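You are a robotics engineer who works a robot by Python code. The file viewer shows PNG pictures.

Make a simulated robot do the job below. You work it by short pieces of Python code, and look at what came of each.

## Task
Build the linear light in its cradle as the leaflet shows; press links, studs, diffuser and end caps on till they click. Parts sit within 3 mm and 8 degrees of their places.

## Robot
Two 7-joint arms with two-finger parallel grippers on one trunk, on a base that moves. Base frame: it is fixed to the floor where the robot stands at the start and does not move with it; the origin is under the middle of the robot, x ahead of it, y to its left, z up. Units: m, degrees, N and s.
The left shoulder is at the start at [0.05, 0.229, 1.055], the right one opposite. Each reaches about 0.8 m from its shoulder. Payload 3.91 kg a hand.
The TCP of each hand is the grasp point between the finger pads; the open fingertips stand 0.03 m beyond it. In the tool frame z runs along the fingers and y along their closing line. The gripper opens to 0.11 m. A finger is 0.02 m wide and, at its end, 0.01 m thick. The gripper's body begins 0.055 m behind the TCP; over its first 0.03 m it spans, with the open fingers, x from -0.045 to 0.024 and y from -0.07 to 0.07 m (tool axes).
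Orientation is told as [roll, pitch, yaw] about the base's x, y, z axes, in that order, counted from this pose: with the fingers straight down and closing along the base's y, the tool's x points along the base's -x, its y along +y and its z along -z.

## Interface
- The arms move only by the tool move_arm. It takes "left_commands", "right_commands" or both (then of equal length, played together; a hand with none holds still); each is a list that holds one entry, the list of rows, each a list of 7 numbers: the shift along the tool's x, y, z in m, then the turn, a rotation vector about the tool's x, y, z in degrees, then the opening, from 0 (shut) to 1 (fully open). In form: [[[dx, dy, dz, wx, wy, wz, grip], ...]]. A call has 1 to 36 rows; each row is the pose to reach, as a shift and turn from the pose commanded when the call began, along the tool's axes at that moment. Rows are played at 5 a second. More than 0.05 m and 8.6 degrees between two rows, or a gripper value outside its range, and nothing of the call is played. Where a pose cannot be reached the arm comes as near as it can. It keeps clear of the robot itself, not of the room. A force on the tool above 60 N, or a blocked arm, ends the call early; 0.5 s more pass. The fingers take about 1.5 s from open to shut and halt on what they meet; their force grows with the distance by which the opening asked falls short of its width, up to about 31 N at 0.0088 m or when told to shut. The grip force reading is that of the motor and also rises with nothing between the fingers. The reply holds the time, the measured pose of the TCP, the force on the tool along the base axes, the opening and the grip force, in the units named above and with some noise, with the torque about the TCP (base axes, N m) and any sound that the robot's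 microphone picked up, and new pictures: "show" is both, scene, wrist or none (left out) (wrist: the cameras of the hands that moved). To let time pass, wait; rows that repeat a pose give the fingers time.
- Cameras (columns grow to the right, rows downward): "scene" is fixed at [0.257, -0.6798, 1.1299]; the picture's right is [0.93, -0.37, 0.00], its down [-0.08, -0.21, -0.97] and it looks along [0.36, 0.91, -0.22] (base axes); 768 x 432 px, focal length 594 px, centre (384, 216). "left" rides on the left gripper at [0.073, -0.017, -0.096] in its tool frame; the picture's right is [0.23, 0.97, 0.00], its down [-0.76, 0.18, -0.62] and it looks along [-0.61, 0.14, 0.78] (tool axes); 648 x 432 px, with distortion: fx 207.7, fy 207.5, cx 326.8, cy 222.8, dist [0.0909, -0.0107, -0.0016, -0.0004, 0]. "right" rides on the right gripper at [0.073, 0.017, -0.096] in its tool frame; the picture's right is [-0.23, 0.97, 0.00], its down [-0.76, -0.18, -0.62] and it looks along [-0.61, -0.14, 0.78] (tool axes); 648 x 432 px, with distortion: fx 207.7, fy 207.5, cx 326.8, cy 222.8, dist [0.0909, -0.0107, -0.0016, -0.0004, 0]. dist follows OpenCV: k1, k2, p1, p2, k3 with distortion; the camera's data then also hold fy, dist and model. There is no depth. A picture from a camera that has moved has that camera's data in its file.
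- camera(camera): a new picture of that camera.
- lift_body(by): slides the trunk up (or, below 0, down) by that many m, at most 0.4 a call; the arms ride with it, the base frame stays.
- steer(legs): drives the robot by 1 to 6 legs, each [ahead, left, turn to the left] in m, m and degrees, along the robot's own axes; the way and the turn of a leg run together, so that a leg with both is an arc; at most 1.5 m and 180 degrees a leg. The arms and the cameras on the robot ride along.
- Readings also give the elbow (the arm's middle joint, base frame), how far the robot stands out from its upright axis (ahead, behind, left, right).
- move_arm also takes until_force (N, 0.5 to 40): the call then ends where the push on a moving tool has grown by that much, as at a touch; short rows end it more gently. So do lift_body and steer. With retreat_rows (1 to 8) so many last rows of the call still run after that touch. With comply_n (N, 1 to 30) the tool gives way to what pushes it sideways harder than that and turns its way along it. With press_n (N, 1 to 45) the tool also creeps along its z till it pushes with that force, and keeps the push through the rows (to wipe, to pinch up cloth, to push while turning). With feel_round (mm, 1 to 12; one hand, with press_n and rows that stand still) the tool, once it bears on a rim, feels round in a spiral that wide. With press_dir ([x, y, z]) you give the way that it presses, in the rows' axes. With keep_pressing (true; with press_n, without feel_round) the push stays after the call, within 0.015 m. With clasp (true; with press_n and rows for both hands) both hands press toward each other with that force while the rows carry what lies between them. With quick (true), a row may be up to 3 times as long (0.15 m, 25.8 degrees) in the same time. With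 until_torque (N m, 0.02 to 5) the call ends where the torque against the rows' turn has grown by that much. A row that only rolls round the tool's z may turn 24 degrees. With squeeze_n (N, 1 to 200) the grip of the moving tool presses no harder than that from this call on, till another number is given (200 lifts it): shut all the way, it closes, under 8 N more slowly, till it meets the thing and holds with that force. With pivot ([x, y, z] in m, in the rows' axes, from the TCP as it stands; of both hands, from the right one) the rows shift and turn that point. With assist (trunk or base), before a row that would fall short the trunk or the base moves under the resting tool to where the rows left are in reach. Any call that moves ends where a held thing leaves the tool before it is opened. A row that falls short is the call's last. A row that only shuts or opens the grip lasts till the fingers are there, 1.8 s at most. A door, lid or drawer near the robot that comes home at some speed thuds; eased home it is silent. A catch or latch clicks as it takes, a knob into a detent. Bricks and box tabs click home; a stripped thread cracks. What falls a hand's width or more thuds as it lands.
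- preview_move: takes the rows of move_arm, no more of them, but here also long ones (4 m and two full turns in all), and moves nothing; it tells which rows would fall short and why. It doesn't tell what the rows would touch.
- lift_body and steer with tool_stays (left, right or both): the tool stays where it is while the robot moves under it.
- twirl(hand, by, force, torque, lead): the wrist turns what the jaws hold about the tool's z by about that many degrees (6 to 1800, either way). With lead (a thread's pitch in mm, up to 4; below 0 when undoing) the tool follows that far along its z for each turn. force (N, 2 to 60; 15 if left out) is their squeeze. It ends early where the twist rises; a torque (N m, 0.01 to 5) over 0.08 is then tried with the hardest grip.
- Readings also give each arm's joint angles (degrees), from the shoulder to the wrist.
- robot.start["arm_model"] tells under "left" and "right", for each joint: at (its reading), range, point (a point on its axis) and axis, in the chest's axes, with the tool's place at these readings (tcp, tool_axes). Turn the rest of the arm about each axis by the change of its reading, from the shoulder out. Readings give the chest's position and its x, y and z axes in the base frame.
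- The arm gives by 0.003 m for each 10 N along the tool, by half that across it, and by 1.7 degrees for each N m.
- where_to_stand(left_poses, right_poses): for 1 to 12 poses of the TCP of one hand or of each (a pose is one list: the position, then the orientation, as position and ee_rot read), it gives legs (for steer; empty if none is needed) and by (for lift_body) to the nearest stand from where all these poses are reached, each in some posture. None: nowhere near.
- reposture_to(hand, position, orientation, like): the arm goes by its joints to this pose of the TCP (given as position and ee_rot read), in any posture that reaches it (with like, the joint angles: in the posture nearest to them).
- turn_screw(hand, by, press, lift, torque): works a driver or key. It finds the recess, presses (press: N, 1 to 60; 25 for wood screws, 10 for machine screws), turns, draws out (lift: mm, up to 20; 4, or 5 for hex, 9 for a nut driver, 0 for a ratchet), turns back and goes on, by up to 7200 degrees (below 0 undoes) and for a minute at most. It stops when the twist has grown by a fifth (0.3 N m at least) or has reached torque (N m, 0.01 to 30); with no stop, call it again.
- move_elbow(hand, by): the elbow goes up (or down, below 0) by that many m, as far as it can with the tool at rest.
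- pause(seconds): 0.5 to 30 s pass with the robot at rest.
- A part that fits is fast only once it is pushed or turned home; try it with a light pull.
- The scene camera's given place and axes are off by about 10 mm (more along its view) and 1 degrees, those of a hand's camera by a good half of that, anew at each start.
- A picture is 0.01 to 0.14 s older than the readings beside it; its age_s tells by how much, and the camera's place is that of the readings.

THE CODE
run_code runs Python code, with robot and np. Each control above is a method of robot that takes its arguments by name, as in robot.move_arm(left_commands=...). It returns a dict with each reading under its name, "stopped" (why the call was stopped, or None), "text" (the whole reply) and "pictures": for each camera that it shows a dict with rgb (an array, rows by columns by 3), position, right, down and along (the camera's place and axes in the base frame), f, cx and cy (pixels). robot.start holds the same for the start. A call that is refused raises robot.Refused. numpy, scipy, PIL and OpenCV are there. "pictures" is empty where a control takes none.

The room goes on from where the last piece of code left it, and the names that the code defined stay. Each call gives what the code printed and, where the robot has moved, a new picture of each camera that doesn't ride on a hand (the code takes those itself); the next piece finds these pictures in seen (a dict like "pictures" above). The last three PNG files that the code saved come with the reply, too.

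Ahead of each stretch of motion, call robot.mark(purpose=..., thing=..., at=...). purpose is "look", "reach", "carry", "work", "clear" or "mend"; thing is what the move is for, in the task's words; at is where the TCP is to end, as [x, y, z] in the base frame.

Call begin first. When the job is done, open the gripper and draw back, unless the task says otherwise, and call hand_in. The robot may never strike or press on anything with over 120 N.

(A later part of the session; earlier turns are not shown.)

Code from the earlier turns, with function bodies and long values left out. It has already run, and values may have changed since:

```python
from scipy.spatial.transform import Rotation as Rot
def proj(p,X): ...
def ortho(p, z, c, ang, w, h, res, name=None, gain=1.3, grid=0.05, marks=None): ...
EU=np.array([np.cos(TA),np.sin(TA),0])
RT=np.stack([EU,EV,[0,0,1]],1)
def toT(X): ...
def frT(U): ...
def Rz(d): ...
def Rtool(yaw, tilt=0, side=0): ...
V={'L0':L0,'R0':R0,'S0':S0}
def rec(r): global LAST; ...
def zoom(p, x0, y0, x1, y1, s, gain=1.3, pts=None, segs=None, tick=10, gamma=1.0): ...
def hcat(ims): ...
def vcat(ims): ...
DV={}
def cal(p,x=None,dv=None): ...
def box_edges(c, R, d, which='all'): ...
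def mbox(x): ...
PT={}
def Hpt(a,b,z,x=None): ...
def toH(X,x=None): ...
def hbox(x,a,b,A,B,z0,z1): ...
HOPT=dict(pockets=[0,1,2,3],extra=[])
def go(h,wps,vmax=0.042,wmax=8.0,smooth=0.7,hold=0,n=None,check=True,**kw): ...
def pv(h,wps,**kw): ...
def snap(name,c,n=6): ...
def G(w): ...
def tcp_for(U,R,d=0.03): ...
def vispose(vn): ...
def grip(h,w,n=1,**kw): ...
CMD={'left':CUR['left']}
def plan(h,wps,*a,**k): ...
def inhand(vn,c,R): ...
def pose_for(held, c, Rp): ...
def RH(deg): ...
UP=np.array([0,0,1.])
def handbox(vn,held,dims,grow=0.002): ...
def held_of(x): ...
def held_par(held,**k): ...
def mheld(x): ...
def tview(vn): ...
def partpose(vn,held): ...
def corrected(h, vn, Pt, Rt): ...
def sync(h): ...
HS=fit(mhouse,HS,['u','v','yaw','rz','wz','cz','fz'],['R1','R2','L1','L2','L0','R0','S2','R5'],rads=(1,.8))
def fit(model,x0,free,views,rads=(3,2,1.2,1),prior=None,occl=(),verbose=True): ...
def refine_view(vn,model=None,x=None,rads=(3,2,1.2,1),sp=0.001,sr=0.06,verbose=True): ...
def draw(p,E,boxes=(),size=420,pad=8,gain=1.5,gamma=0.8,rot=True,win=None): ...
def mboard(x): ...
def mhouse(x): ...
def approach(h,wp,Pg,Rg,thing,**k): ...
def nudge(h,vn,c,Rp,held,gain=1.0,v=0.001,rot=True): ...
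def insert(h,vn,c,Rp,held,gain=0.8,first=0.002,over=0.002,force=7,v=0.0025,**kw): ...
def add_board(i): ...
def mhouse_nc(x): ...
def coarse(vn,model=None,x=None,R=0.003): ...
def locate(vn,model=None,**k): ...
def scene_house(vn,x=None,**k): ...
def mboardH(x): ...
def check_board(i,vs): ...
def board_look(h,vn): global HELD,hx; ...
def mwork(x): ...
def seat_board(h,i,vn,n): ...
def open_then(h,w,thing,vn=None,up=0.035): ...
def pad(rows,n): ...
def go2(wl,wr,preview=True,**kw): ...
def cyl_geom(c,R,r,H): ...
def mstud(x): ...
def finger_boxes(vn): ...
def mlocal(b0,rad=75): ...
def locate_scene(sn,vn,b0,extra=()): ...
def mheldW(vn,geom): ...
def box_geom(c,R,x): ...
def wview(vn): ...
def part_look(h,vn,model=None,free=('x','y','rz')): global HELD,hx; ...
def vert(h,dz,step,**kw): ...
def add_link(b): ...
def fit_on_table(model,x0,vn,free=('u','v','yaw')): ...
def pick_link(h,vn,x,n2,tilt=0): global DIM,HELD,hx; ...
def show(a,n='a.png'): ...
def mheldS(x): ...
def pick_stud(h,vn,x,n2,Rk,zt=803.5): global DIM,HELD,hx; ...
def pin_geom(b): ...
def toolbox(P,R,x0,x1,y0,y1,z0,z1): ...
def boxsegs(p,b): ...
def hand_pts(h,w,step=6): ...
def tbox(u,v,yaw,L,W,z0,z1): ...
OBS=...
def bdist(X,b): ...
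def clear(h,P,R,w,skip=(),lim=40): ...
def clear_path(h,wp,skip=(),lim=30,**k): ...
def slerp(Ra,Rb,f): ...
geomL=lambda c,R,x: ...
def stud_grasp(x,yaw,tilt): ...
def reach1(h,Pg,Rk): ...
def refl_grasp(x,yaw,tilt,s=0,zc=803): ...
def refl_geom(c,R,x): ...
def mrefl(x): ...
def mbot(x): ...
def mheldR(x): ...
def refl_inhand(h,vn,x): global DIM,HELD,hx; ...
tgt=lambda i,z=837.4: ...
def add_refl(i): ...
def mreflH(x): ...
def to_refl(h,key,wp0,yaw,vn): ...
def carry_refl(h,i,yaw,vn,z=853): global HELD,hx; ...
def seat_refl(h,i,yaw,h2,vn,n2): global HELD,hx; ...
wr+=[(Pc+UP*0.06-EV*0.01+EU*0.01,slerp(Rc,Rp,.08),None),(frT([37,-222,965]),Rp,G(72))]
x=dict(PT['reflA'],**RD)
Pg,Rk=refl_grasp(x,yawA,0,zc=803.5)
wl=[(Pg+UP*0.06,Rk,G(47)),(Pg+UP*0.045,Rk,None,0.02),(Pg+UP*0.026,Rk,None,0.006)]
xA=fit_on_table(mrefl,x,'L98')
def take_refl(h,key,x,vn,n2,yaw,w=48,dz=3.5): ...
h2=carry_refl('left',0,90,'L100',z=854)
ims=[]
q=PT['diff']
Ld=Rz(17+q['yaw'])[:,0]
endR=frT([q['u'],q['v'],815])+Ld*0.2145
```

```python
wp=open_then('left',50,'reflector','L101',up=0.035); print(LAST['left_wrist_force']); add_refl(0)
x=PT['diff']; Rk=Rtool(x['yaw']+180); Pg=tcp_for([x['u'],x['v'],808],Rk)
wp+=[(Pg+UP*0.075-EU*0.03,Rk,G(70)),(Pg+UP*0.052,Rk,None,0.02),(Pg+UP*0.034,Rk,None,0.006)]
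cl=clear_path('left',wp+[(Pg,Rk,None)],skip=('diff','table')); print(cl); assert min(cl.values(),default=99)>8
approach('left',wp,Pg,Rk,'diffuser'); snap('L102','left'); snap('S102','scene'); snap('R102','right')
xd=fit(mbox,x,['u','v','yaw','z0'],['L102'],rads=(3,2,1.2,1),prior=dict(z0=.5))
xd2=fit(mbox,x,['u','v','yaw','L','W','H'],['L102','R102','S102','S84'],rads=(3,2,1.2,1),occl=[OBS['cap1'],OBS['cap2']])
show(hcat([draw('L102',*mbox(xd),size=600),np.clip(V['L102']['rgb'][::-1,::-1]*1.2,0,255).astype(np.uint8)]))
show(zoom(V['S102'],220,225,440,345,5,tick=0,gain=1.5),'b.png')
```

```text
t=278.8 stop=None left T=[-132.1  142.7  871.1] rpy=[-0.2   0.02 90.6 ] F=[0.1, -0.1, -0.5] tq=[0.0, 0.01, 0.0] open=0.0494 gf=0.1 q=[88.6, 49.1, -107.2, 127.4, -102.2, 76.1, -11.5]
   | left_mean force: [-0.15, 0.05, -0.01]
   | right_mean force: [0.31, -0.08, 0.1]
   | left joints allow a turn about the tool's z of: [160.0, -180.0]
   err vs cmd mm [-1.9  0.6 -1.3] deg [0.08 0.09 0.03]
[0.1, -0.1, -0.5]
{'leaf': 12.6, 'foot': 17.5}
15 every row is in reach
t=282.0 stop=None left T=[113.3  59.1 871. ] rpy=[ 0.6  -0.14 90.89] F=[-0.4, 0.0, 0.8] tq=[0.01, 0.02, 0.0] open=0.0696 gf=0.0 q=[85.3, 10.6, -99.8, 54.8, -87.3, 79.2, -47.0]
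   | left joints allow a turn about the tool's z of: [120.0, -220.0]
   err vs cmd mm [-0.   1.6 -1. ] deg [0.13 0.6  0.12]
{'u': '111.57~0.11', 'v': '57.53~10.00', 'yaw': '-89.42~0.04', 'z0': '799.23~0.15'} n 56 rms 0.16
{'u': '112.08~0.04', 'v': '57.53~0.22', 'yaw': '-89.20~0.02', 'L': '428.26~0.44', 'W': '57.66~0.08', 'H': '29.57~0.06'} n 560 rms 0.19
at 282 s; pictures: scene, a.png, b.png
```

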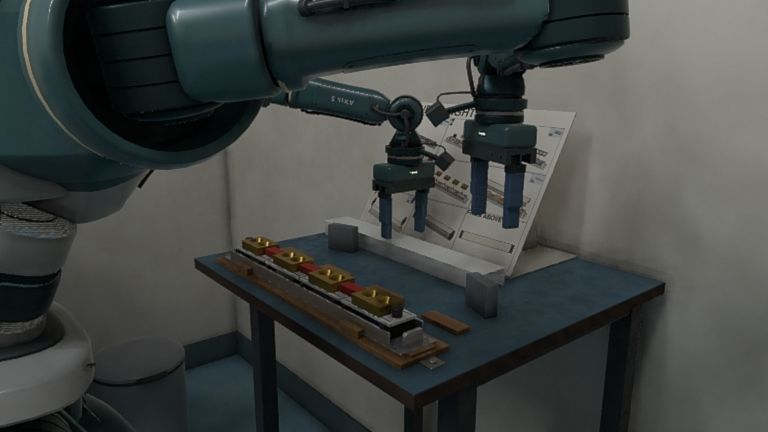

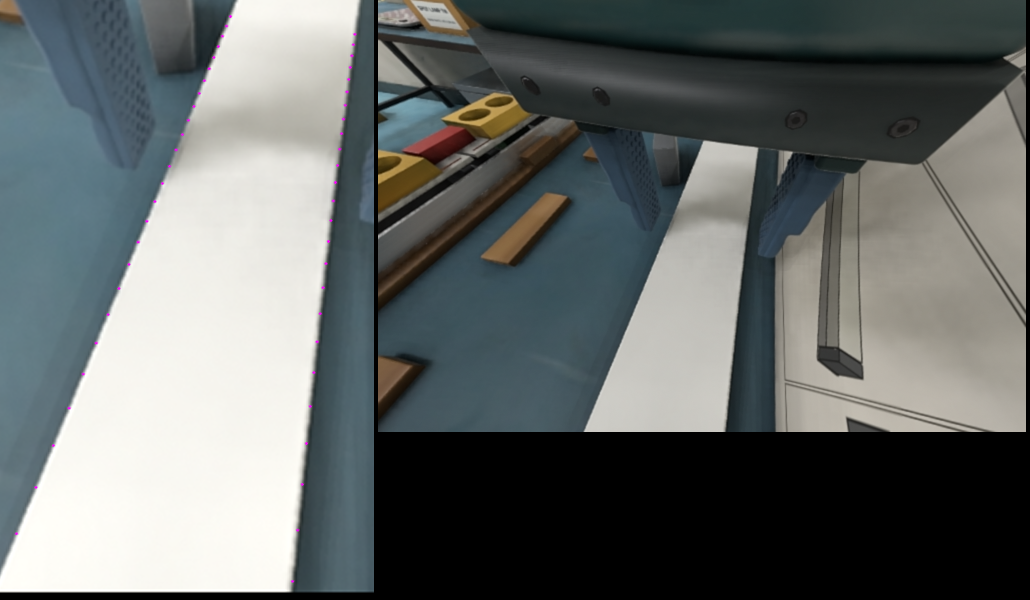

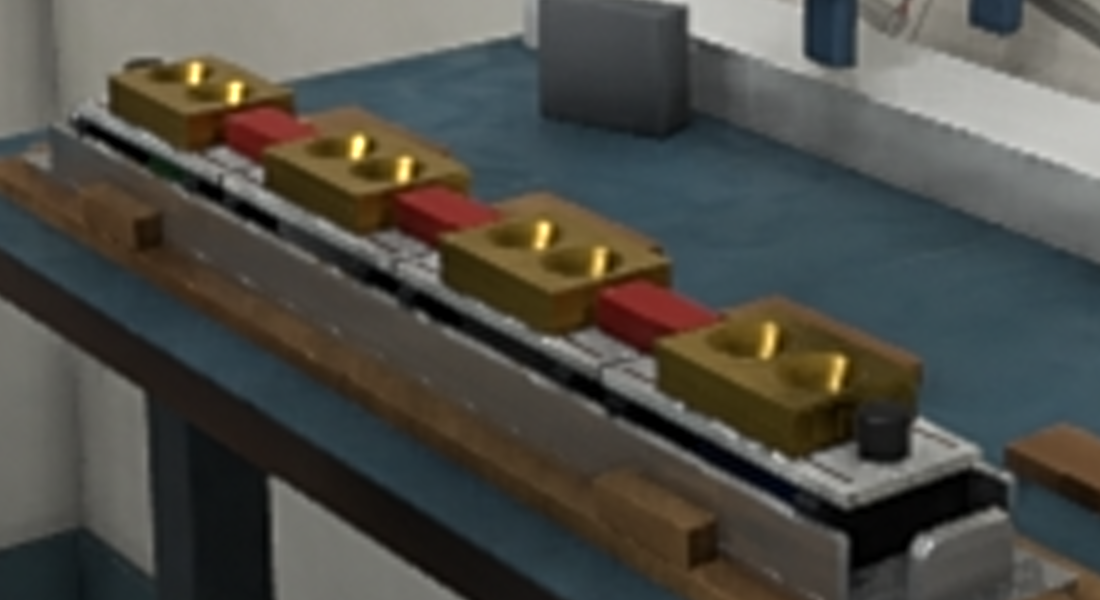

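```python
print(HS); print(HOPT); print(toT(cal('S102')['position']))
```

```text
{'u': np.float64(-128.17756175743287), 'v': np.float64(-16.288231715614163), 'yaw': np.float64(0.7530258807530166), 'pitch': np.float64(105.04318467909863), 'hs': np.float64(40.00840862526279), 'rt': np.float64(7.56773309026895), 'rw': 50, 'rz': np.float64(833.4063025563788), 'fz': np.float64(811.4803965376294), 'ww': np.float64(58.544464304379886), 'wt': np.float64(3.5141475379958127), 'wz': np.float64(828.8281254010024), 'wl': 424, 'fl': np.float64(475.71997202634793), 'tb': 226, 'tw': 30, 'tt': 4, 'tz': 829, 'cl': np.float64(504.8182457844881), 'cw': np.float64(80.35076432323618), 'cz': np.float64(806.2964987044159), 'ft': np.float64(2.5824497948402656), 'fh': np.float64(4.041793932746514), 'p0L': np.float64(36.053763159339326), 'p0W': np.float64(24.191061382089867), 'p1L': np.float64(62.19627994232397), 'p1W': np.float64(28.189223251225805), 'p3L': 48.2, 'p3W': np.float64(25.878869041161778), 'pz': 846, 'ca': -0.42, 'cb': 1.22}
{'pockets': [], 'extra': [<function <lambda> at 0x7f81c6a04540>, <function <lambda> at 0x7f81c6a040e0>, <function <lambda> at 0x7f81c6a589a0>, <function <lambda> at 0x7f81c6a2b9c0>, <function add_board.<locals>.<lambda> at 0x7f81c6a742c0>, <function add_board.<locals>.<lambda> at 0x7f81c69ffb00>, <function add_board.<locals>.<lambda> at 0x7f81c6a5be20>, <function add_board.<locals>.<lambda> at 0x7f81c6a04c20>, <function add_link.<locals>.<lambda> at 0x7f81c6a75d00>, <function add_link.<locals>.<lambda> at 0x7f81c6a5af20>, <function <lambda> at 0x7f81c6a29a80>, <function add_link.<locals>.<lambda> at 0x7f81c6a77f60>, <function <lambda> at 0x7f81c6a045e0>, <function add_refl.<locals>.<lambda> at 0x7f81c6a068e0>, <function add_refl.<locals>.<lambda> at 0x7f81c6a062a0>,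 <function add_refl.<locals>.<lambda> at 0x7f81c6a76f20>, <function add_refl.<locals>.<lambda> at 0x7f81c67ab9c0>], 'pins': [], 'pinz': 834.5}
[-563.5586 -738.3673 1131.5399]
at 282 s; pictures: none, as the robot has not moved
```

```python
def mends(x):
    E=[];B=[]
    for s in (1,-1):
        for sa in (1,-1):
            b=hbox(HS,sa*(HS['ww']-HS['wt'])/2,s*(x['wl']/2-15),HS['wt'],30,HS['fz'],HS['wz']); B.append(b)
            E+=[e for e in box_edges(*b) if min(s*toH(e[0])[1],s*toH(e[1])[1])>x['wl']/2-1]
        b=hbox(HS,x['ta'],s*x['tb'],x['tw'],x['tt'],HS['fz'],x['tz']); E+=box_edges(*b); B.append(b)
    B.append(hbox(HS,0,0,58,400,HS['fz'],837.4))
    return E,B
for vn in ('R81','R82','R83'): V[vn]['occl']=[]
locate('R72',mwork); locate('R67',mwork)
for sn in ('S102','S84','S72','S73'):
    DV[sn]=np.zeros(6); refine_view(sn,mwork,rads=(1.5,1,.8),sp=0.001,sr=0.02)
x0=dict(wl=429,tb=226,tw=30,tt=4,tz=829,ta=0)
vs=['R81','R82','R83','R72','R67','S102','S84']
xe=fit(mends,x0,list(x0),vs,rads=(3,2,1.2,1))
def win(vn,c,s): q=proj(cal(vn),np.array([c]))[0]; return (q[0]-s,q[1]-s,q[0]+s,q[1]+s)
show(vcat([hcat([draw('R81',*mends(xe),win=win('R81',Hpt(0,222,820),55)),draw('R83',*mends(xe),win=win('R83',Hpt(0,222,820),55)),draw('R72',*mends(xe),win=win('R72',Hpt(0,-222,820),35))]),hcat([draw('R67',*mends(xe),win=win('R67',Hpt(0,-222,820),70)),draw('S102',*mends(xe),win=win('S102',Hpt(0,-222,820),35)),draw('S84',*mends(xe),win=win('S84',Hpt(0,222,820),25))])]))
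```

```text
R72 dv mm [0.22 0.29 1.2 ] deg [-0.072 -0.057  0.058] sd [0.26 0.25 0.16] n 281
R67 dv mm [2.01 0.22 1.68] deg [-0.046 -0.006 -0.062] sd [0.42 0.21 0.37] n 121
S102 dv mm [-0.91  0.42  1.01] deg [-0.01  -0.003  0.018] sd [0.36 0.59 0.38] n 378
S84 dv mm [0.21 0.44 0.7 ] deg [ 0.007  0.003 -0.004] sd [0.35 0.59 0.38] n 377
S72 dv mm [0.16 0.97 0.64] deg [-0.002  0.001 -0.   ] sd [0.35 0.56 0.37] n 379
S73 dv mm [0.14 0.83 0.64] deg [-0.004  0.     0.001] sd [0.35 0.58 0.37] n 379
{'wl': '429.63~0.04', 'tb': '226.98~0.01', 'tw': '29.66~0.13', 'tt': '4.73~0.03', 'tz': '829.66~0.08', 'ta': '0.14~0.07'} n 875 rms 0.2
at 282 s; pictures: a.png
```

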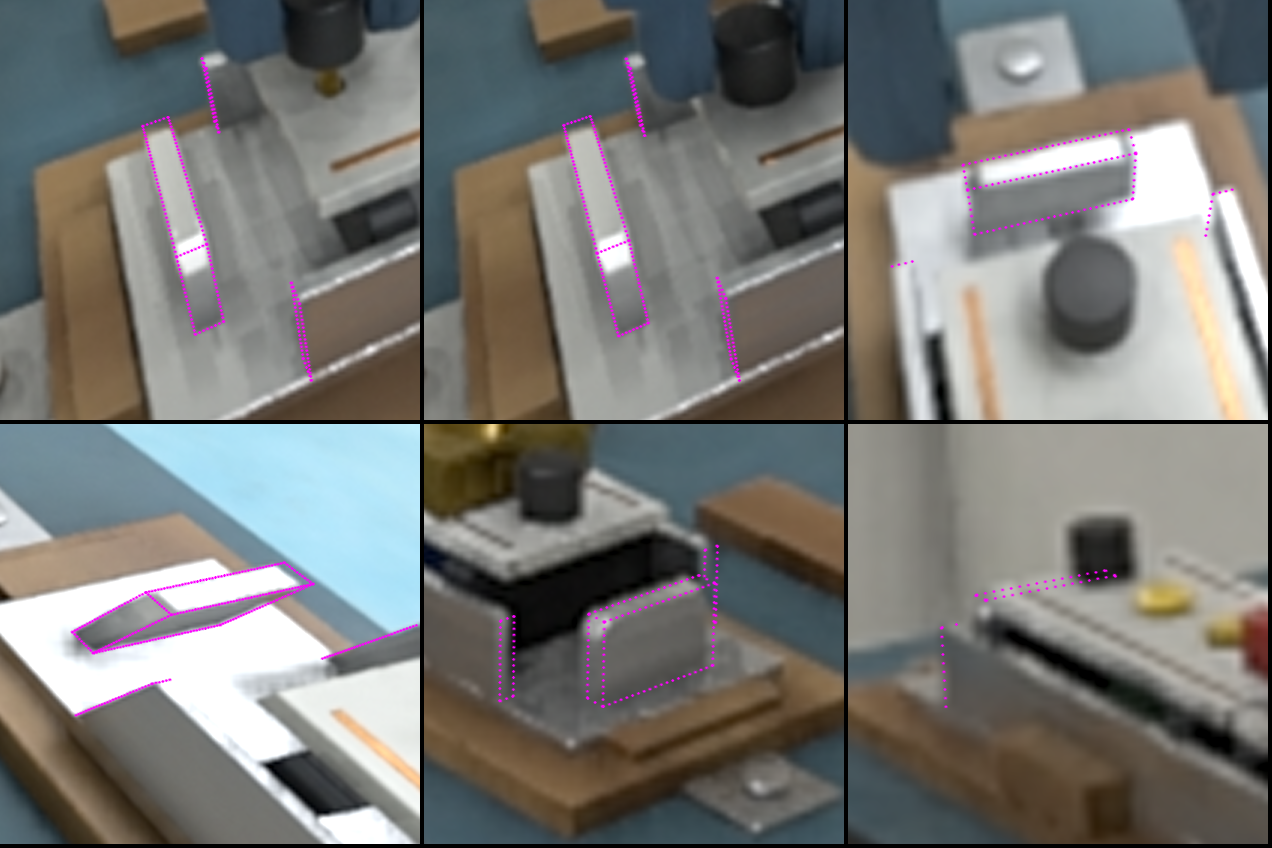

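```python
for vn in ('R93','R89'): locate(vn,mwork)
locate('L102',mwork); locate('L98',mwork)
```

```text
R93 dv mm [4.98 1.47 2.95] deg [-0.04  -0.03  -0.045] sd [0.55 0.43 0.47] n 183
R89 dv mm [4.41 2.78 1.8 ] deg [-0.116 -0.038 -0.107] sd [0.49 0.5  0.47] n 181
L102 dv mm [ 4.27 -1.24  1.3 ] deg [-0.021 -0.021 -0.013] sd [0.99 0.42 0.6 ] n 167
L98 dv mm [-2.06  0.33 -3.28] deg [-0.14  -0.022  0.012] sd [0.65 0.29 0.55] n 145
at 282 s; pictures: none, as the robot has not moved
```

```python
for vn in ('R93','R89','L102','L98'): DV.pop(vn,None)
c0=Hpt(20,0,807)
show(vcat([ortho(cal(vn),0.807,c0,17.75,0.56,0.19,0.0004,grid=0.025) for vn in ('R88','R95','L100')]))
show(vcat([ortho(cal(vn),0.818,c0,17.75,0.56,0.19,0.0004,grid=0.025) for vn in ('R81','R72','S102')]),'b.png')
```

```text
at 282 s; pictures: a.png, b.png
```

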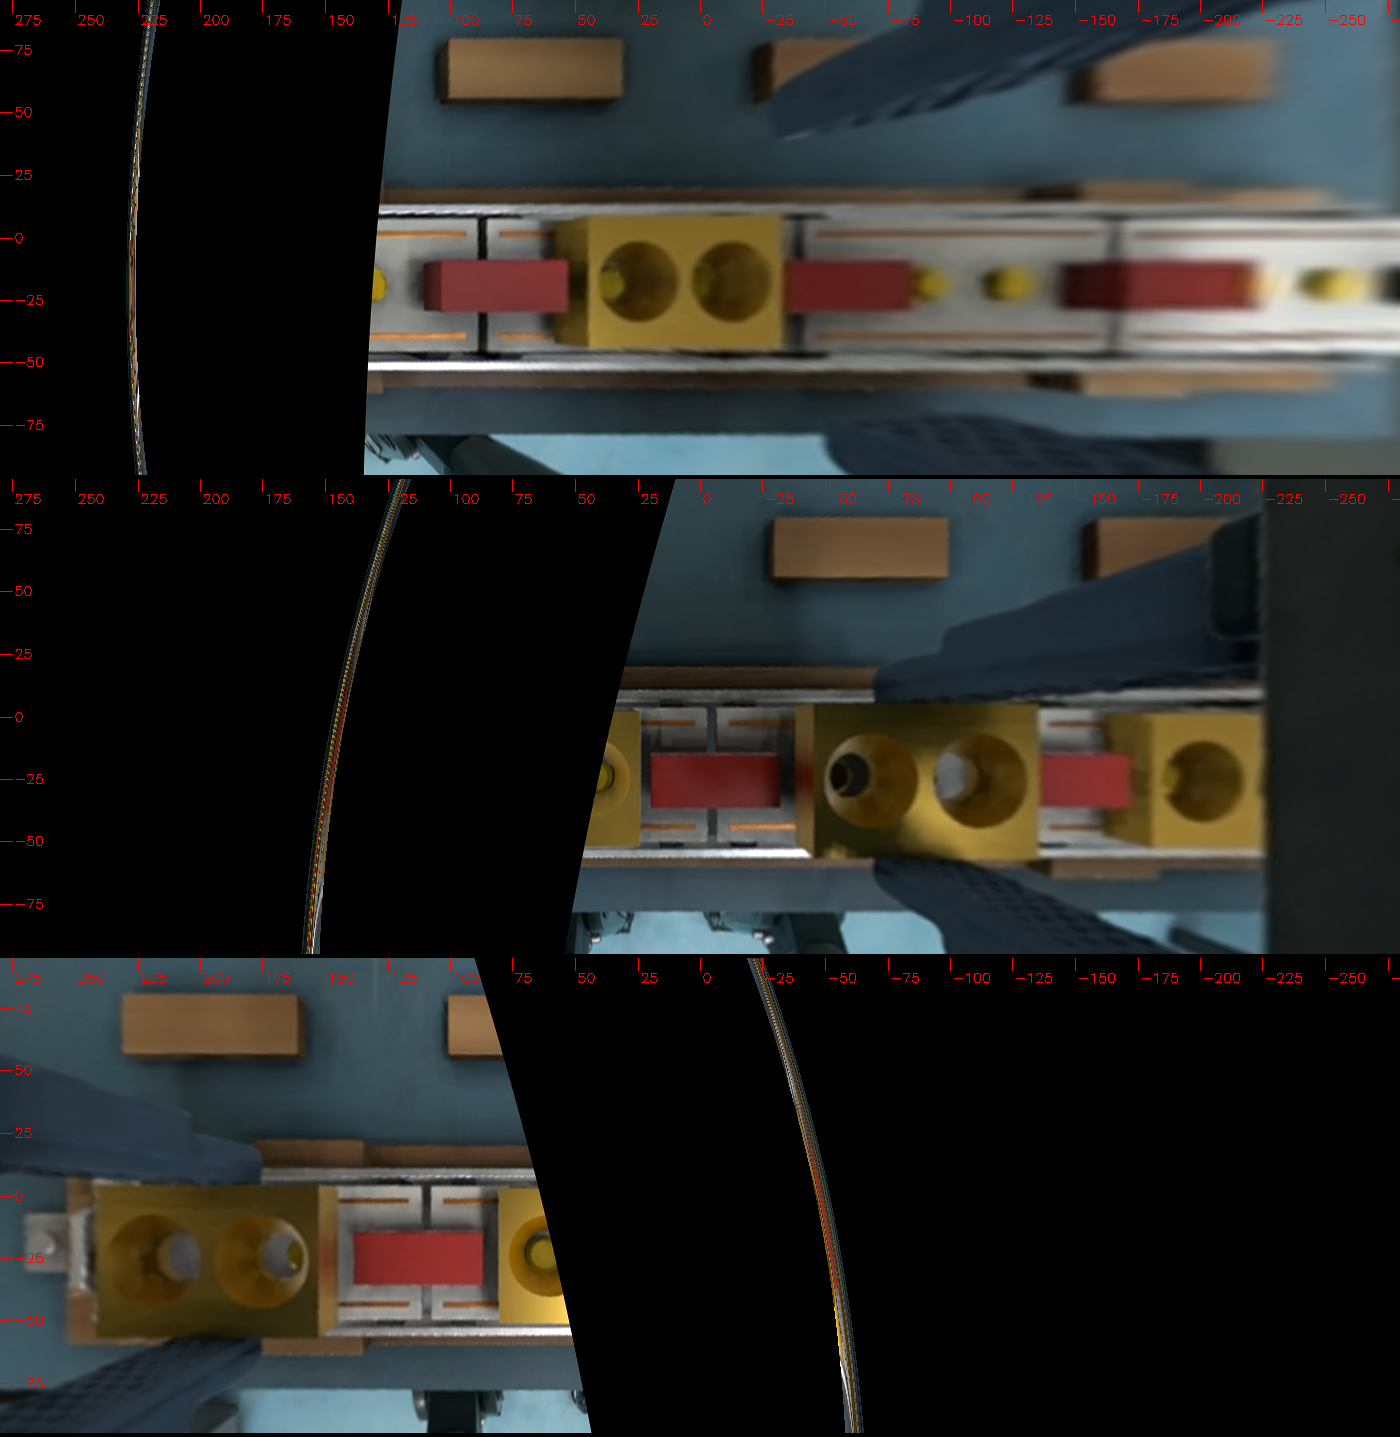

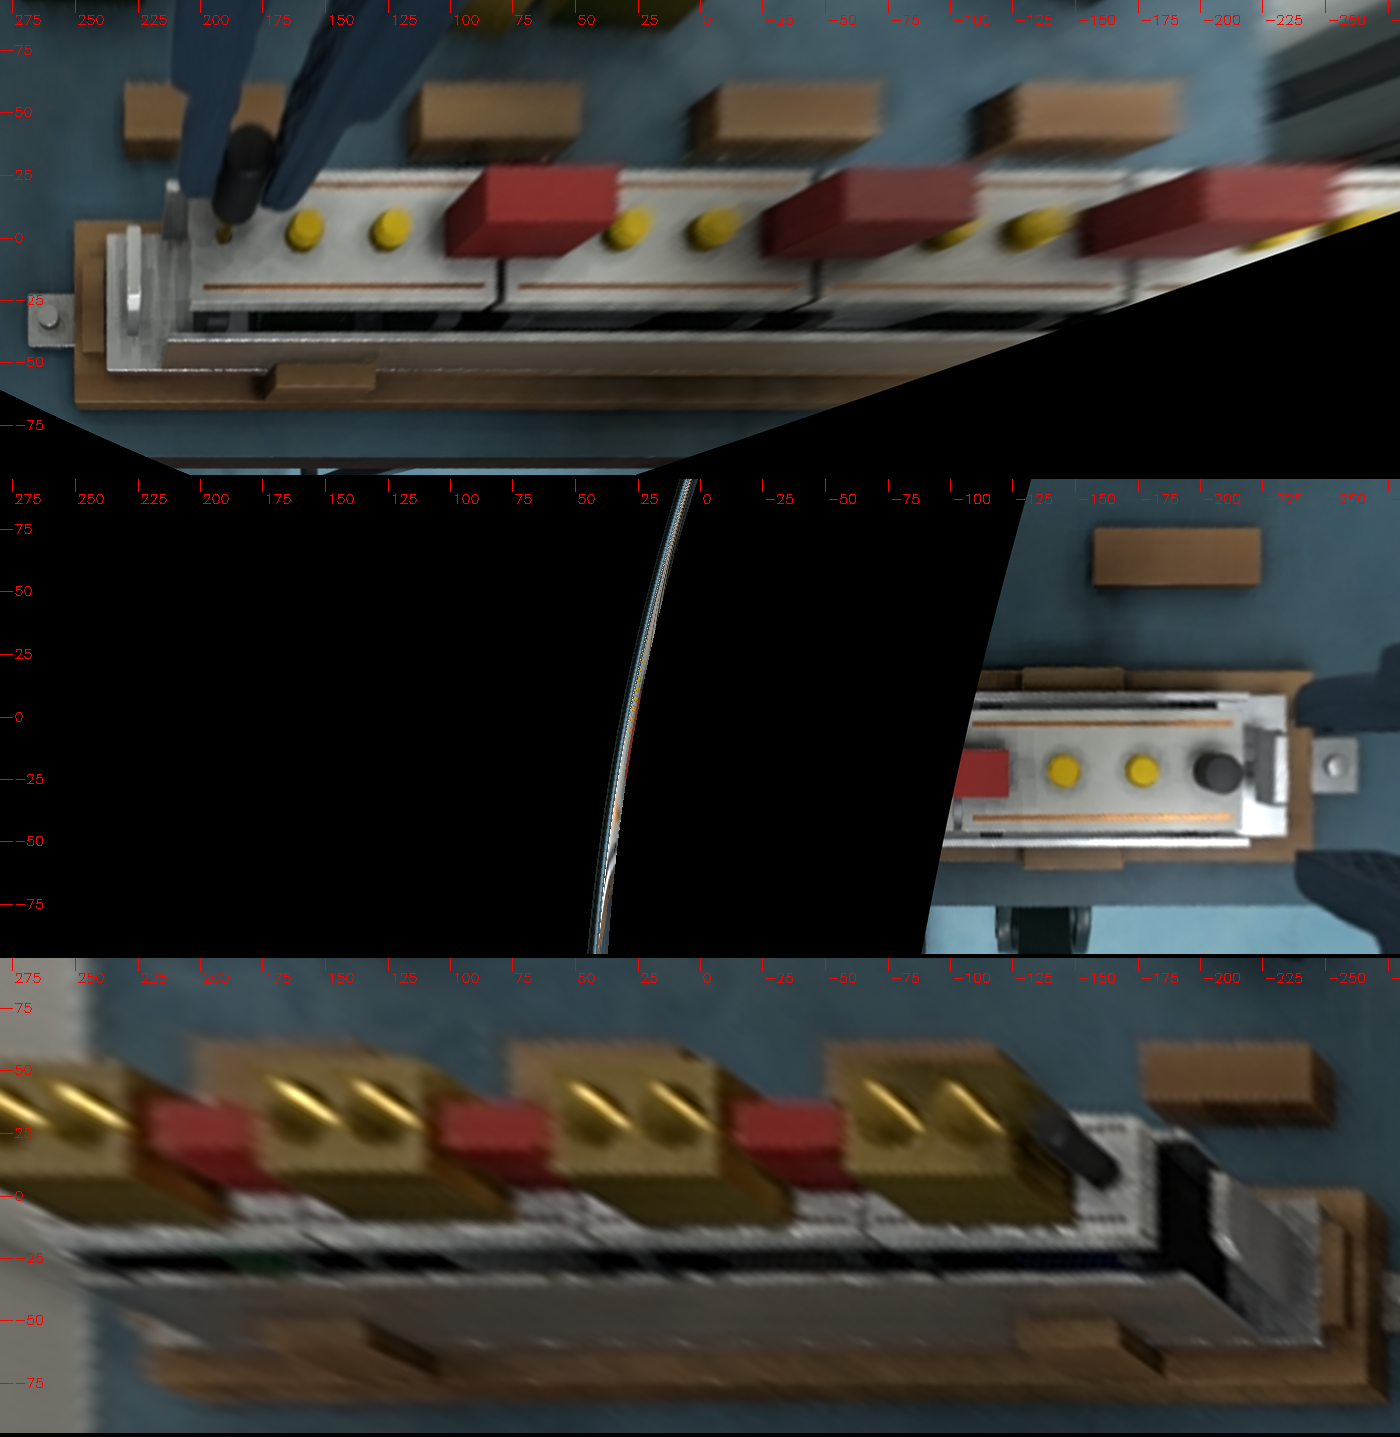

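```python
def mland_(x):
    E=[];B=[]
    for k in range(4):
        b=hbox(HS,x['pa']+x['pda']*(k-1.5),x['pb']+x['pp']*(1.5-k),x['pW'],x['pL'],800,x['pz']); E+=box_edges(*b,which='top'); B.append(b)
    for sa in (1,-1):
        for sb in (1,-1):
            b=hbox(HS,x['ka']+sa*x['kd'],x['kb']+sb*x['ke'],10,40,806.3,x['kz']); E+=box_edges(*b,which='top'); B.append(b)
    b=hbox(HS,x['ca'],x['cb'],x['cw'],x['cl'],800,806.3); E+=box_edges(*b,which='top'); B.append(b)
    E.append((Hpt(x['ea']-x['ed'],-280,800),Hpt(x['ea']+x['ed'],280,800),UP,-EU))
    B+=[hbox(HS,0,0,59,430,806.3,829),hbox(HS,0,0,59,476,806.3,811.5),hbox(HS,0,0,45,420,829,838),hbox(HS,0,0,41,410,838,852)]
    return E,B
x0=dict(pa=88,pda=0,pb=1,pp=130,pW=24,pL=70,pz=807,ka=-.4,kd=35,kb=1.2,ke=150,kz=818,ca=-.4,cb=1.2,cw=80,cl=505,ea=-59.5,ed=0)
vs=['R88','R95','R96','R97','R91','R92','L100','L101','R81','R72','R76','R69','R65']
LM=fit(mland_,x0,list(x0),vs,rads=(2.5,1.5,1))
def mland(x=None): return mland_(LM)
show(hcat([draw(v,*mland(),size=500) for v in ('R96','L101','R72')]))
for vn in ('R96','L101','R72','R88'):
    keep=DV[vn].copy(); refine_view(vn,mland,rads=(2,1.2,1),sp=0.0015,sr=0.08); print('   vs housing',((DV[vn]-keep)[:3]@RT*1e3).round(2)); DV[vn]=keep
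```

```text
{'pa': '88.13~0.02', 'pda': '-0.45~0.01', 'pb': '0.83~0.01', 'pp': '130.08~0.01', 'pW': '23.77~0.02', 'pL': '69.82~0.02', 'pz': '807.10~0.04', 'ka': '-0.51~0.01', 'kd': '35.06~0.02', 'kb': '1.28~0.03', 'ke': '150.11~0.03', 'kz': '819.18~0.05', 'ca': '-0.17~0.02', 'cb': '0.82~0.05', 'cw': '80.32~0.05', 'cl': '503.52~0.10', 'ea': '-61.03~0.03', 'ed': '1.03~0.07'} n 3905 rms 0.19
R96 dv mm [ 0.68 -0.02 -0.71] deg [-0.122 -0.114 -0.048] sd [0.2  0.17 0.12] n 228
   vs housing [-0.1   0.22  0.04]
L101 dv mm [2.31 0.2  2.1 ] deg [-0.159 -0.141 -0.017] sd [0.2  0.13 0.09] n 304
   vs housing [-0.47  0.18  0.3 ]
R72 dv mm [0.22 0.21 0.56] deg [-0.082 -0.079 -0.047] sd [0.26 0.26 0.14] n 325
   vs housing [ 0.   -0.08 -0.64]
R88 dv mm [-0.15 -0.1   1.15] deg [ 0.072 -0.054  0.153] sd [0.22 0.13 0.19] n 335
   vs housing [-0.54 -0.25  1.98]
at 282 s; pictures: a.png
```

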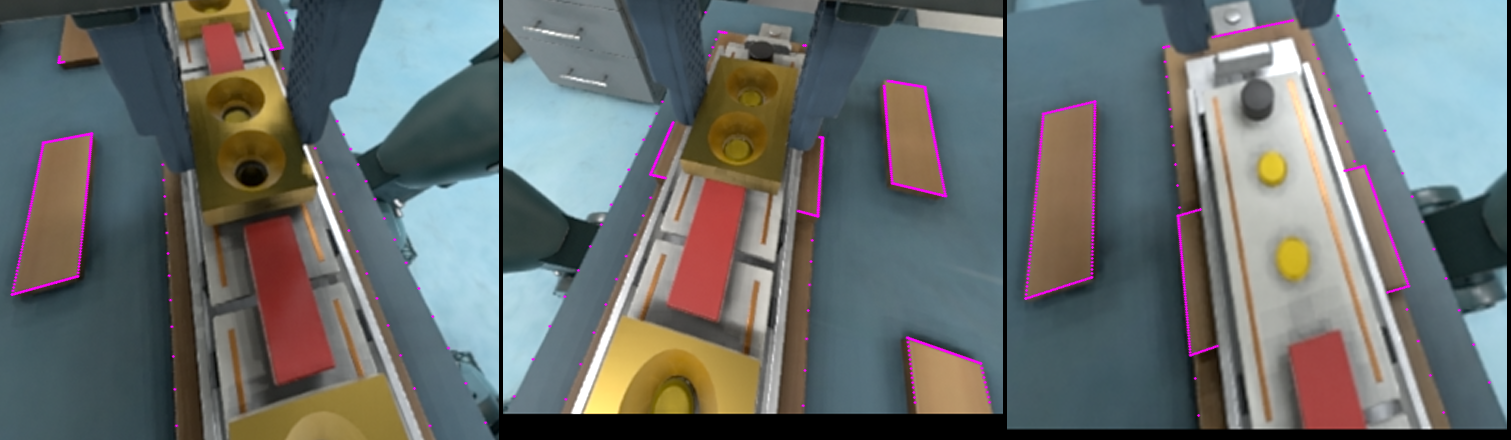

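```python
def mland_(x):
    E=[];B=[]; xc=dict(HS,yaw=HS['yaw']+x['ky'])
    for k in range(4):
        b=hbox(xc,x['pa'],x['pb']+x['pp']*(1.5-k),x['pW'],x['pL'],800,x['pz']); E+=box_edges(*b,which='top'); B.append(b)
    for sa in (1,-1):
        for sb in (1,-1):
            b=hbox(xc,x['ka']+sa*x['kd'],x['kb']+sb*x['ke'],10,40,806.3,x['kz']); E+=box_edges(*b,which='top'); B.append(b)
    b=hbox(xc,x['ca'],x['cb'],x['cw'],x['cl'],800,806.3); E+=box_edges(*b,which='top'); B.append(b)
    E.append((Hpt(x['ea'],-280,800,xc),Hpt(x['ea'],280,800,xc),UP,-EU))
    B+=[hbox(HS,0,0,59,430,806.3,829),hbox(HS,0,0,59,476,806.3,811.5),hbox(HS,0,0,45,420,829,838),hbox(HS,0,0,41,410,838,852)]
    return E,B
x0={k:v for k,v in LM.items() if k not in ('pda','ed')}; x0['ky']=-0.2
LM=fit(mland_,x0,list(x0),[v for v in vs if v!='R88'],rads=(1.5,1))
locate('L102',mland); locate('R102',mland); locate('L98',mland)
xd=fit(mbox,dict(x,L=429,W=57.8,H=29.5,z0=800),['u','v','yaw','L','W','H'],['L102','L98','R102','S102','S84','S73'],rads=(3,2,1.2,1),occl=[OBS['cap1'],OBS['cap2']])
xd1=fit(mbox,xd,['u','yaw'],['L102'],rads=(2,1.2,1))
Rk=Rtool(xd1['yaw']+180); Pk=tcp_for([xd1['u'],xd['v'],808],Rk); Pt,Rt=corrected('left','L102',Pk,Rk)
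go('left',[(Pt,Rt,G(67))],vmax=0.007); grip('left',0,squeeze_n=200)
snap('L103','left'); snap('S103','scene'); snap('R103','right')
```

```text
{'pa': '88.10~0.02', 'pb': '1.13~0.01', 'pp': '130.07~0.01', 'pW': '23.76~0.02', 'pL': '69.82~0.02', 'pz': '807.15~0.04', 'ka': '-0.14~0.01', 'kd': '35.31~0.02', 'kb': '1.16~0.03', 'ke': '150.41~0.03', 'kz': '818.08~0.05', 'ca': '-0.09~0.02', 'cb': '0.78~0.05', 'cw': '80.51~0.05', 'cl': '503.55~0.09', 'ea': '-61.04~0.03', 'ky': '-0.19~0.00'} n 3627 rms 0.19
L102 dv mm [ 2.07 -0.61  0.72] deg [-0.033 -0.201 -0.02 ] sd [0.19 0.3  0.25] n 253
R102 dv mm [-0.27 -1.16  1.4 ] deg [ 0.009 -0.042 -0.195] sd [0.34 0.34 0.32] n 162
L98 dv mm [ 1.47 -1.23 -1.  ] deg [ 0.069 -0.159  0.107] sd [0.14 0.22 0.26] n 322
{'u': '114.05~0.03', 'v': '58.47~0.11', 'yaw': '-89.38~0.01', 'L': '427.08~0.21', 'W': '58.23~0.05', 'H': '29.64~0.04'} n 840 rms 0.2
{'u': '114.34~0.04', 'yaw': '-89.37~0.04'} n 54 rms 0.2
t=283.7 stop=None left T=[111.9  58.9 835.5] rpy=[ 0.51 -0.02 90.84] F=[-0.2, 0.0, -1.1] tq=[-0.05, -0.02, -0.03] open=0.0675 gf=0.0 q=[81.9, 9.5, -100.7, 52.3, -88.7, 75.9, -47.9]
   | left joints allow a turn about the tool's z of: [120.0, -220.0]
   err vs cmd mm [-0.7  1.3 -2.9] deg [0.14 0.86 0.31]
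t=284.9 stop=None left T=[112.8  57.4 835.8] rpy=[-0.07 -0.09 90.7 ] F=[-1.4, -0.5, -0.2] tq=[0.0, -0.05, -0.01] open=0.0572 gf=30.9 q=[82.0, 9.8, -100.9, 53.3, -89.2, 75.4, -47.2]
   | left_mean force: [-0.05, -0.06, 0.14]
   | right_mean force: [0.22, 0.3, 0.17]
   | left joints allow a turn about the tool's z of: [120.0, -220.0]
   err vs cmd mm [ 0.2 -0.3 -2.6] deg [0.21 0.28 0.17]
at 285 s; pictures: scene
```

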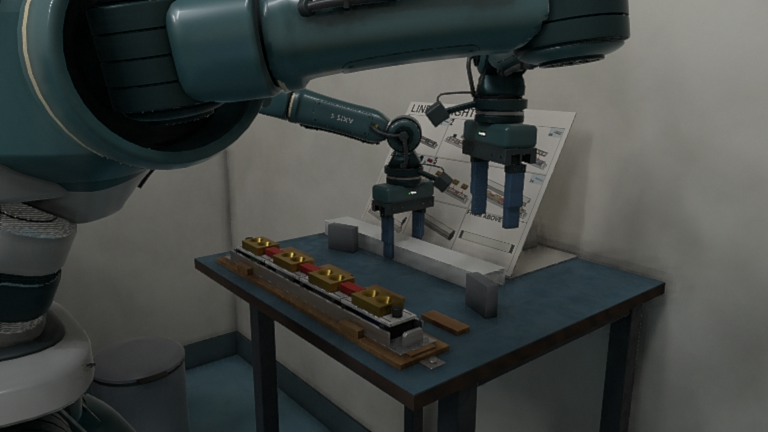

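```python
for vn in ('L103','R103'): locate(vn,mland)
DV['S103']=np.zeros(6); refine_view('S103',mland,rads=(1.5,1,.8),sp=0.001,sr=0.03)
occ=[OBS['cap1'],OBS['cap2']]
V['S103']['occl']=finger_boxes('L103')+finger_boxes('R103')
xd=fit(mbox,dict(xd,L=429),['u','v','yaw','L','H','W'],['L103','R103','S103'],rads=(2,1.2,1),occl=occ)
xdl=fit(mbox,xd,['u','yaw','z0'],['L103'],rads=(1.5,1))
print(toT(vispose('L103')[0]))
def wE(vn,s,r,x=xd): return win(vn,frT([x['u'],x['v'],815])+s*Rz(17+x['yaw'])[:,0]*0.2145,r)
show(vcat([hcat([draw('S103',*mbox(xd),win=wE('S103',1,35)),draw('S103',*mbox(xd),win=wE('S103',-1,25)),draw('R103',*mbox(xd),win=wE('R103',1,45))]),hcat([draw('L98',*mbox(xd),win=wE('L98',-1,55)),draw('L103',*mbox(xd)),draw('L103',*mland())])]))
```

```text
L103 dv mm [ 1.55 -0.14 -0.28] deg [-0.045 -0.048  0.032] sd [0.28 0.29 0.35] n 177
R103 dv mm [-0.31 -1.16  1.41] deg [ 0.009 -0.04  -0.193] sd [0.34 0.34 0.32] n 162
S103 dv mm [-0.23  0.36 -0.  ] deg [ 0.007 -0.013 -0.013] sd [0.47 0.57 0.47] n 335
{'u': '113.39~0.04', 'v': '58.41~0.23', 'yaw': '-89.41~0.03', 'L': '432.22~0.47', 'H': '29.47~0.06', 'W': '57.69~0.07'} n 327 rms 0.15
{'u': '113.35~0.05', 'yaw': '-89.38~0.05', 'z0': '799.66~0.10'} n 33 rms 0.12
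[113.4984  57.0041 835.3534]
at 285 s; pictures: a.png
```

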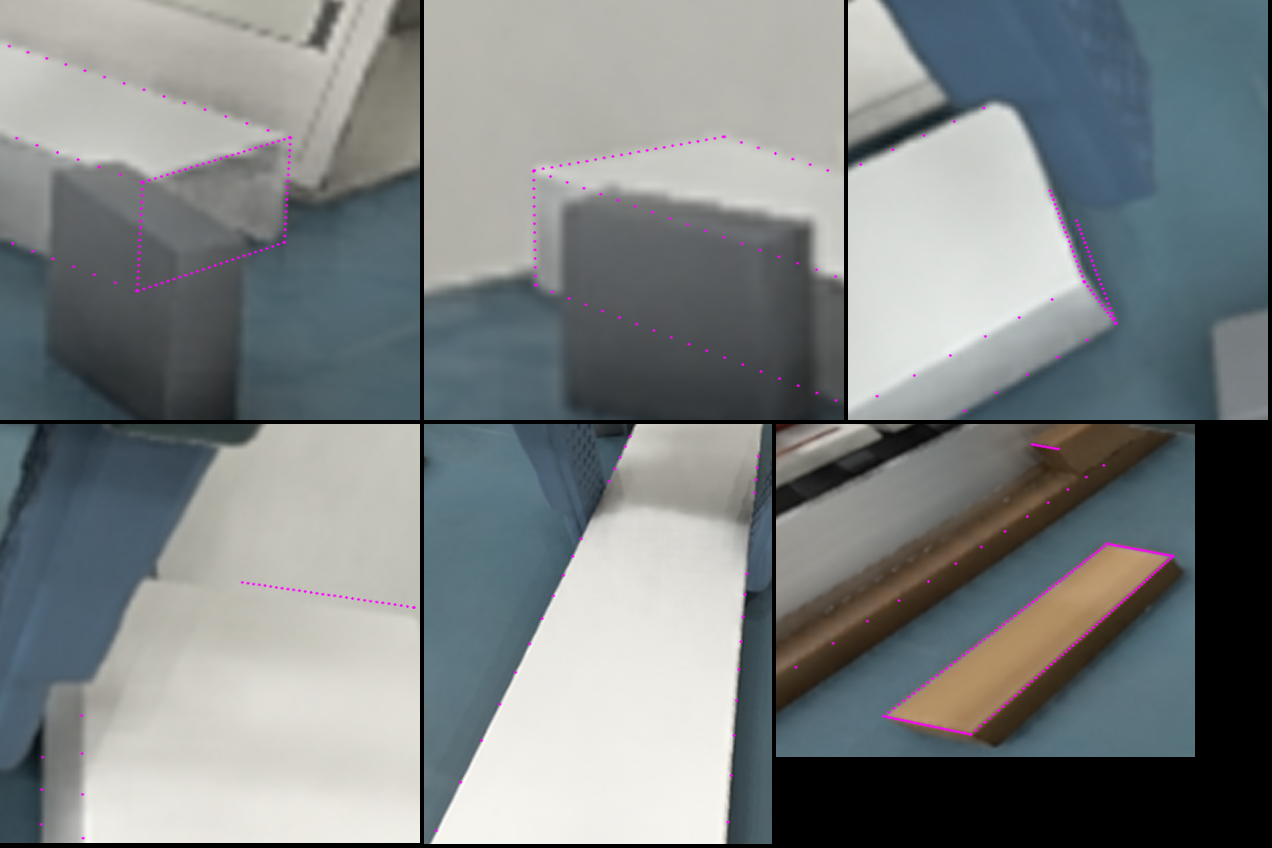

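```python
DD=dict(L=430,W=57.8,H=29.5)
HELD=inhand('L103',frT([113.37,58.1,800]),Rz(17+xdl['yaw']+180)); hx=held_par(HELD,**DD); print({k:round(float(hx[k]),2) for k in ('x','y','z','rx','ry','rz')})
DIM=(430,58,29.5); sync('left'); OBS.pop('diff')
Pw,Rw=pose_for(HELD,Hpt(0,0,858),RH(90)); Pc,Rc=CMD['left']
wp=[(Pc+UP*0.02,Rc,None,0.012),(Pc+UP*0.068-EU*0.003,Rc,None,0.025),(np.r_[(0.7*Pc+0.3*Pw)[:2],Pw[2]+0.022],Rw,None,0.03),(Pw+UP*0.02,Rw,None,0.03),(Pw,Rw,None,0.005)]
r=pv('left',wp+[(Pw-UP*0.032,Rw,None)]); assert 'every row' in r['text']
def part_clear(h,wp,held,dims):
    g=np.stack(np.meshgrid(np.linspace(-dims[0]/2,dims[0]/2,60),np.linspace(-dims[1]/2,dims[1]/2,7),[0,dims[2]]),-1).reshape(-1,3)/1000; o={}
    P,R=CMD[h]
    for r in plan(h,wp):
        Pk=P+R@r[:3]; Rk=R@Rot.from_rotvec(r[3:6],degrees=True).as_matrix(); X=Pk+(held[0]+g@held[1].T)@Rk.T
        for k,b in OBS.items(): o[k]=min(o.get(k,999),round(float(bdist(X,b).min()*1e3),1))
    return {k:v for k,v in o.items() if v<40}
cl=part_clear('left',wp,HELD,DIM); print(cl); assert min(v for k,v in cl.items() if k!='table')>8
robot.mark(purpose='carry',thing='diffuser',at=list(Pw-UP*0.029))
go('left',wp)
snap('L104','left'); snap('S104','scene'); snap('R104','right')
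show(hcat([np.clip(V['L104']['rgb'][::-1,::-1]*1.2,0,255).astype(np.uint8),np.clip(V['R104']['rgb'][::-1,::-1]*1.2,0,255).astype(np.uint8)]))
show(zoom(V['S104'],210,195,450,365,5,tick=0,gain=1.5),'b.png')
```

```text
{'x': -1.08, 'y': 0.15, 'z': 35.35, 'rx': -0.05, 'ry': 0.03, 'rz': 0.11}
19 every row is in reach
{'leaf': 26.1, 'table': 4.2, 'foot': 31.8, 'cap1': 12.7, 'cap2': 27.4}
t=289.0 stop=None left T=[-127.1  -15.5  895.9] rpy=[-0.15 -0.06 90.74] F=[0.4, -0.2, -0.8] tq=[0.01, -0.02, 0.0] open=0.0572 gf=30.8 q=[89.7, 17.7, -101.9, 114.1, -95.2, 79.3, 5.5]
   | left joints allow a turn about the tool's z of: [170.0, -170.0]
   err vs cmd mm [1.  1.9 2.5] deg [ 0.02 -0.1  -0.12]
at 289 s; pictures: scene, a.png, b.png
```

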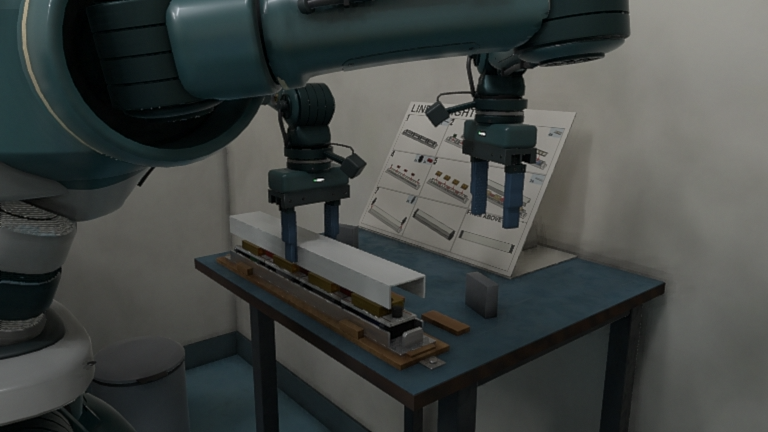

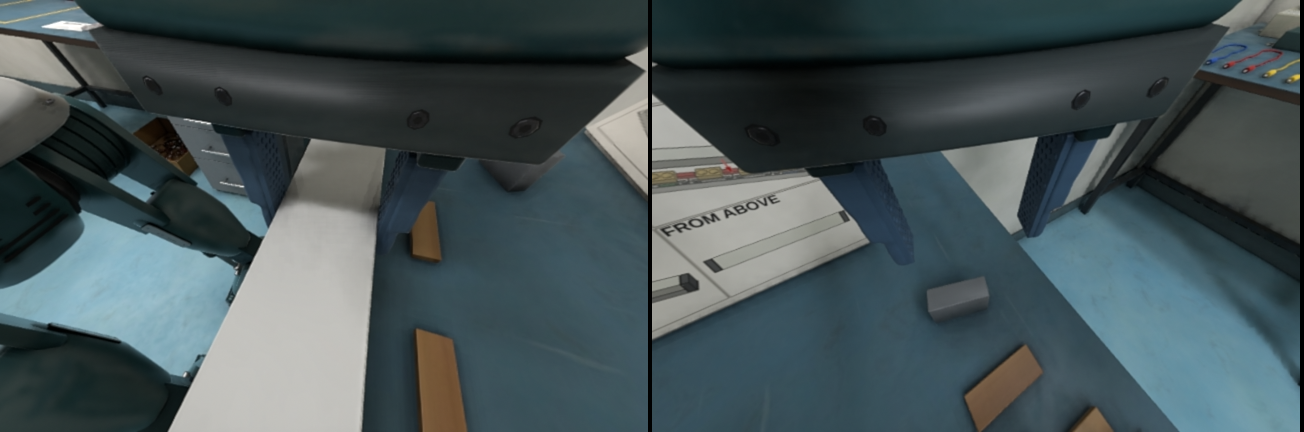

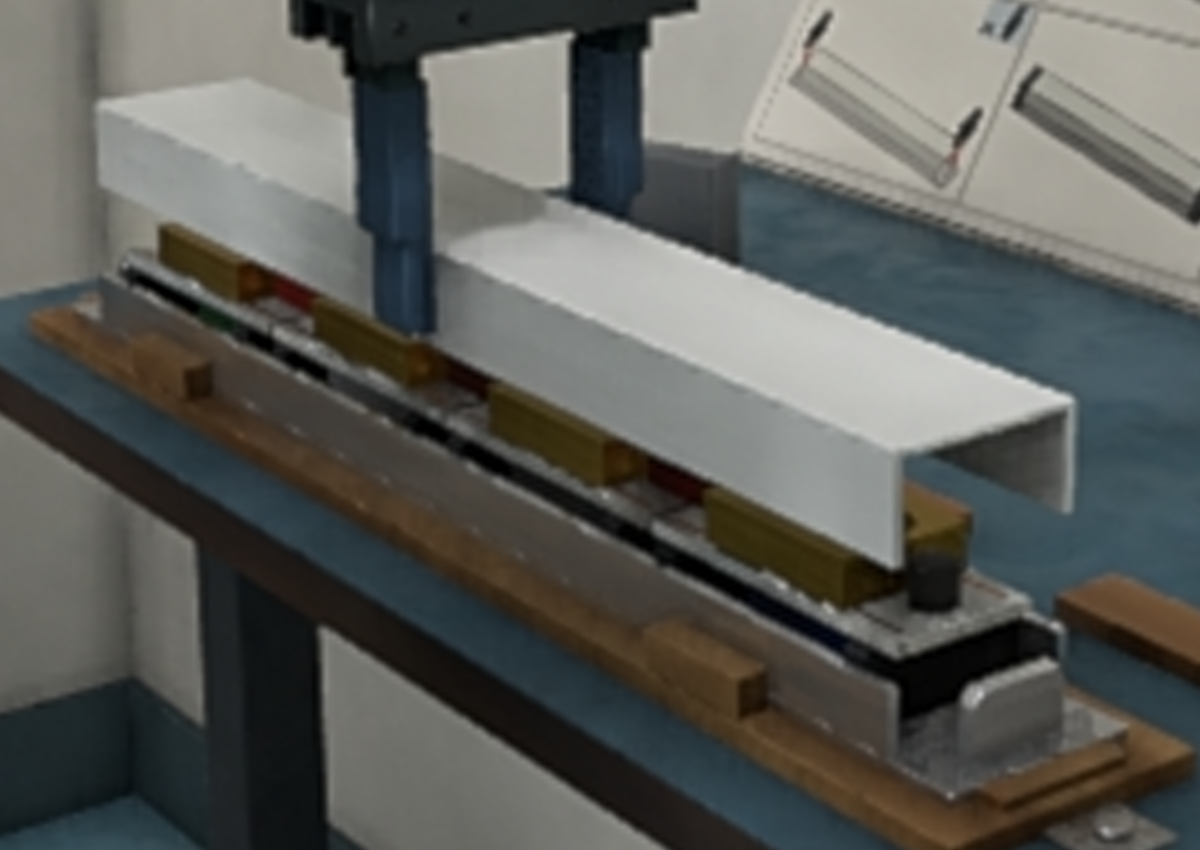

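```python
HS['wl']=429.7; HS['tb']=227; HS['tt']=4.8; HS['tz']=829.7
def diff_geom(c,R,x):
    b=(c+R[:,2]*x['H']/2000,R,np.array([x['L'],x['W'],x['H']])/1000)
    E=[e for e in box_edges(*b) if not (abs((e[1]-e[0])@R[:,1])>0.02 and (e[0]-c)@R[:,2]<0.001)]
    return E,[b]
def mshell(x=None):
    E,B=mland(); E=list(E); B=list(B)
    for sa in (1,-1): E+=box_edges(*hbox(HS,sa*(HS['ww']-HS['wt'])/2,0,HS['wt'],HS['wl'],HS['fz'],HS['wz']))
    for s in (1,-1): b=hbox(HS,0,s*227,29.7,4.8,HS['fz'],829.7); E+=box_edges(*b); B.append(b)
    E+=box_edges(*hbox(HS,0,0,HS['ww'],HS['fl'],806.3,HS['fz']),which='top')
    return E,B
def mdiffH(x):
    R=RH(x['yaw'])@Rot.from_euler('xy',[x['roll'],x['pitch']],degrees=True).as_matrix(); return diff_geom(Hpt(x['a'],x['b'],x['z']),R,x)
def diff_look(n):
    global hx,HELD
    vn,sn=f'L{n}',f'S{n}'
    hx=fit(mheld,hx,['y','rz'],[tview(vn)],rads=(2,1.2,.8)); HELD=held_of(hx)
    V[vn]['occl']=[handbox(vn,HELD,DIM,0.002)]; locate(vn,mland)
    c,e=partpose(vn,HELD); print('hand cam',c.round(2),e.round(2))
    V[sn]['occl']=finger_boxes(vn)+V[vn]['occl']; DV[sn]=np.zeros(6); refine_view(sn,mshell,rads=(1.5,1,.8),sp=0.001,sr=0.03); V[sn]['occl']=finger_boxes(vn)
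    x0=dict(a=c[0],b=c[1],z=c[2],roll=e[0],pitch=e[1],yaw=e[2],**DD)
    xs=fit(mdiffH,x0,['a','b','z','yaw','pitch'],[sn],rads=(2,1.2,.8),prior=dict(b=1.5))
    xj=fit(mdiffH,x0,['a','b','z','yaw','pitch'],[sn,wview(vn)],rads=(2,1.2,.8),prior=dict(b=1.5))
    E=mdiffH(xj)[0]+mshell()[0]; B=mdiffH(xj)[1]+mshell()[1]
    show(hcat([draw(sn,E,B,win=win(sn,Hpt(0,-215,845),42),size=620),draw(sn,E,B,win=win(sn,Hpt(0,215,845),28),size=620)]))
    return x0,xs,xj
x0,xs,xj=diff_look(104)
```

```text
{'y': '0.02~0.05', 'rz': '0.03~0.05'} n 39 rms 0.17
L104 dv mm [ 0.82 -0.43  1.22] deg [-0.047 -0.01   0.116] sd [0.27 0.26 0.34] n 153
hand cam [  1.75   0.91 860.79] [-0.13  0.05 90.09]
S104 dv mm [0.3  0.65 0.2 ] deg [-0.005  0.004 -0.017] sd [0.42 0.45 0.43] n 616
{'a': '1.85~0.51', 'b': '0.80~0.76', 'z': '859.47~0.30', 'yaw': '89.94~0.05', 'pitch': '-0.04~0.03'} n 243 rms 0.13
{'a': '1.48~0.05', 'b': '0.30~0.15', 'z': '859.73~0.05', 'yaw': '89.92~0.03', 'pitch': '-0.02~0.02'} n 278 rms 0.14
at 289 s; pictures: a.png
```

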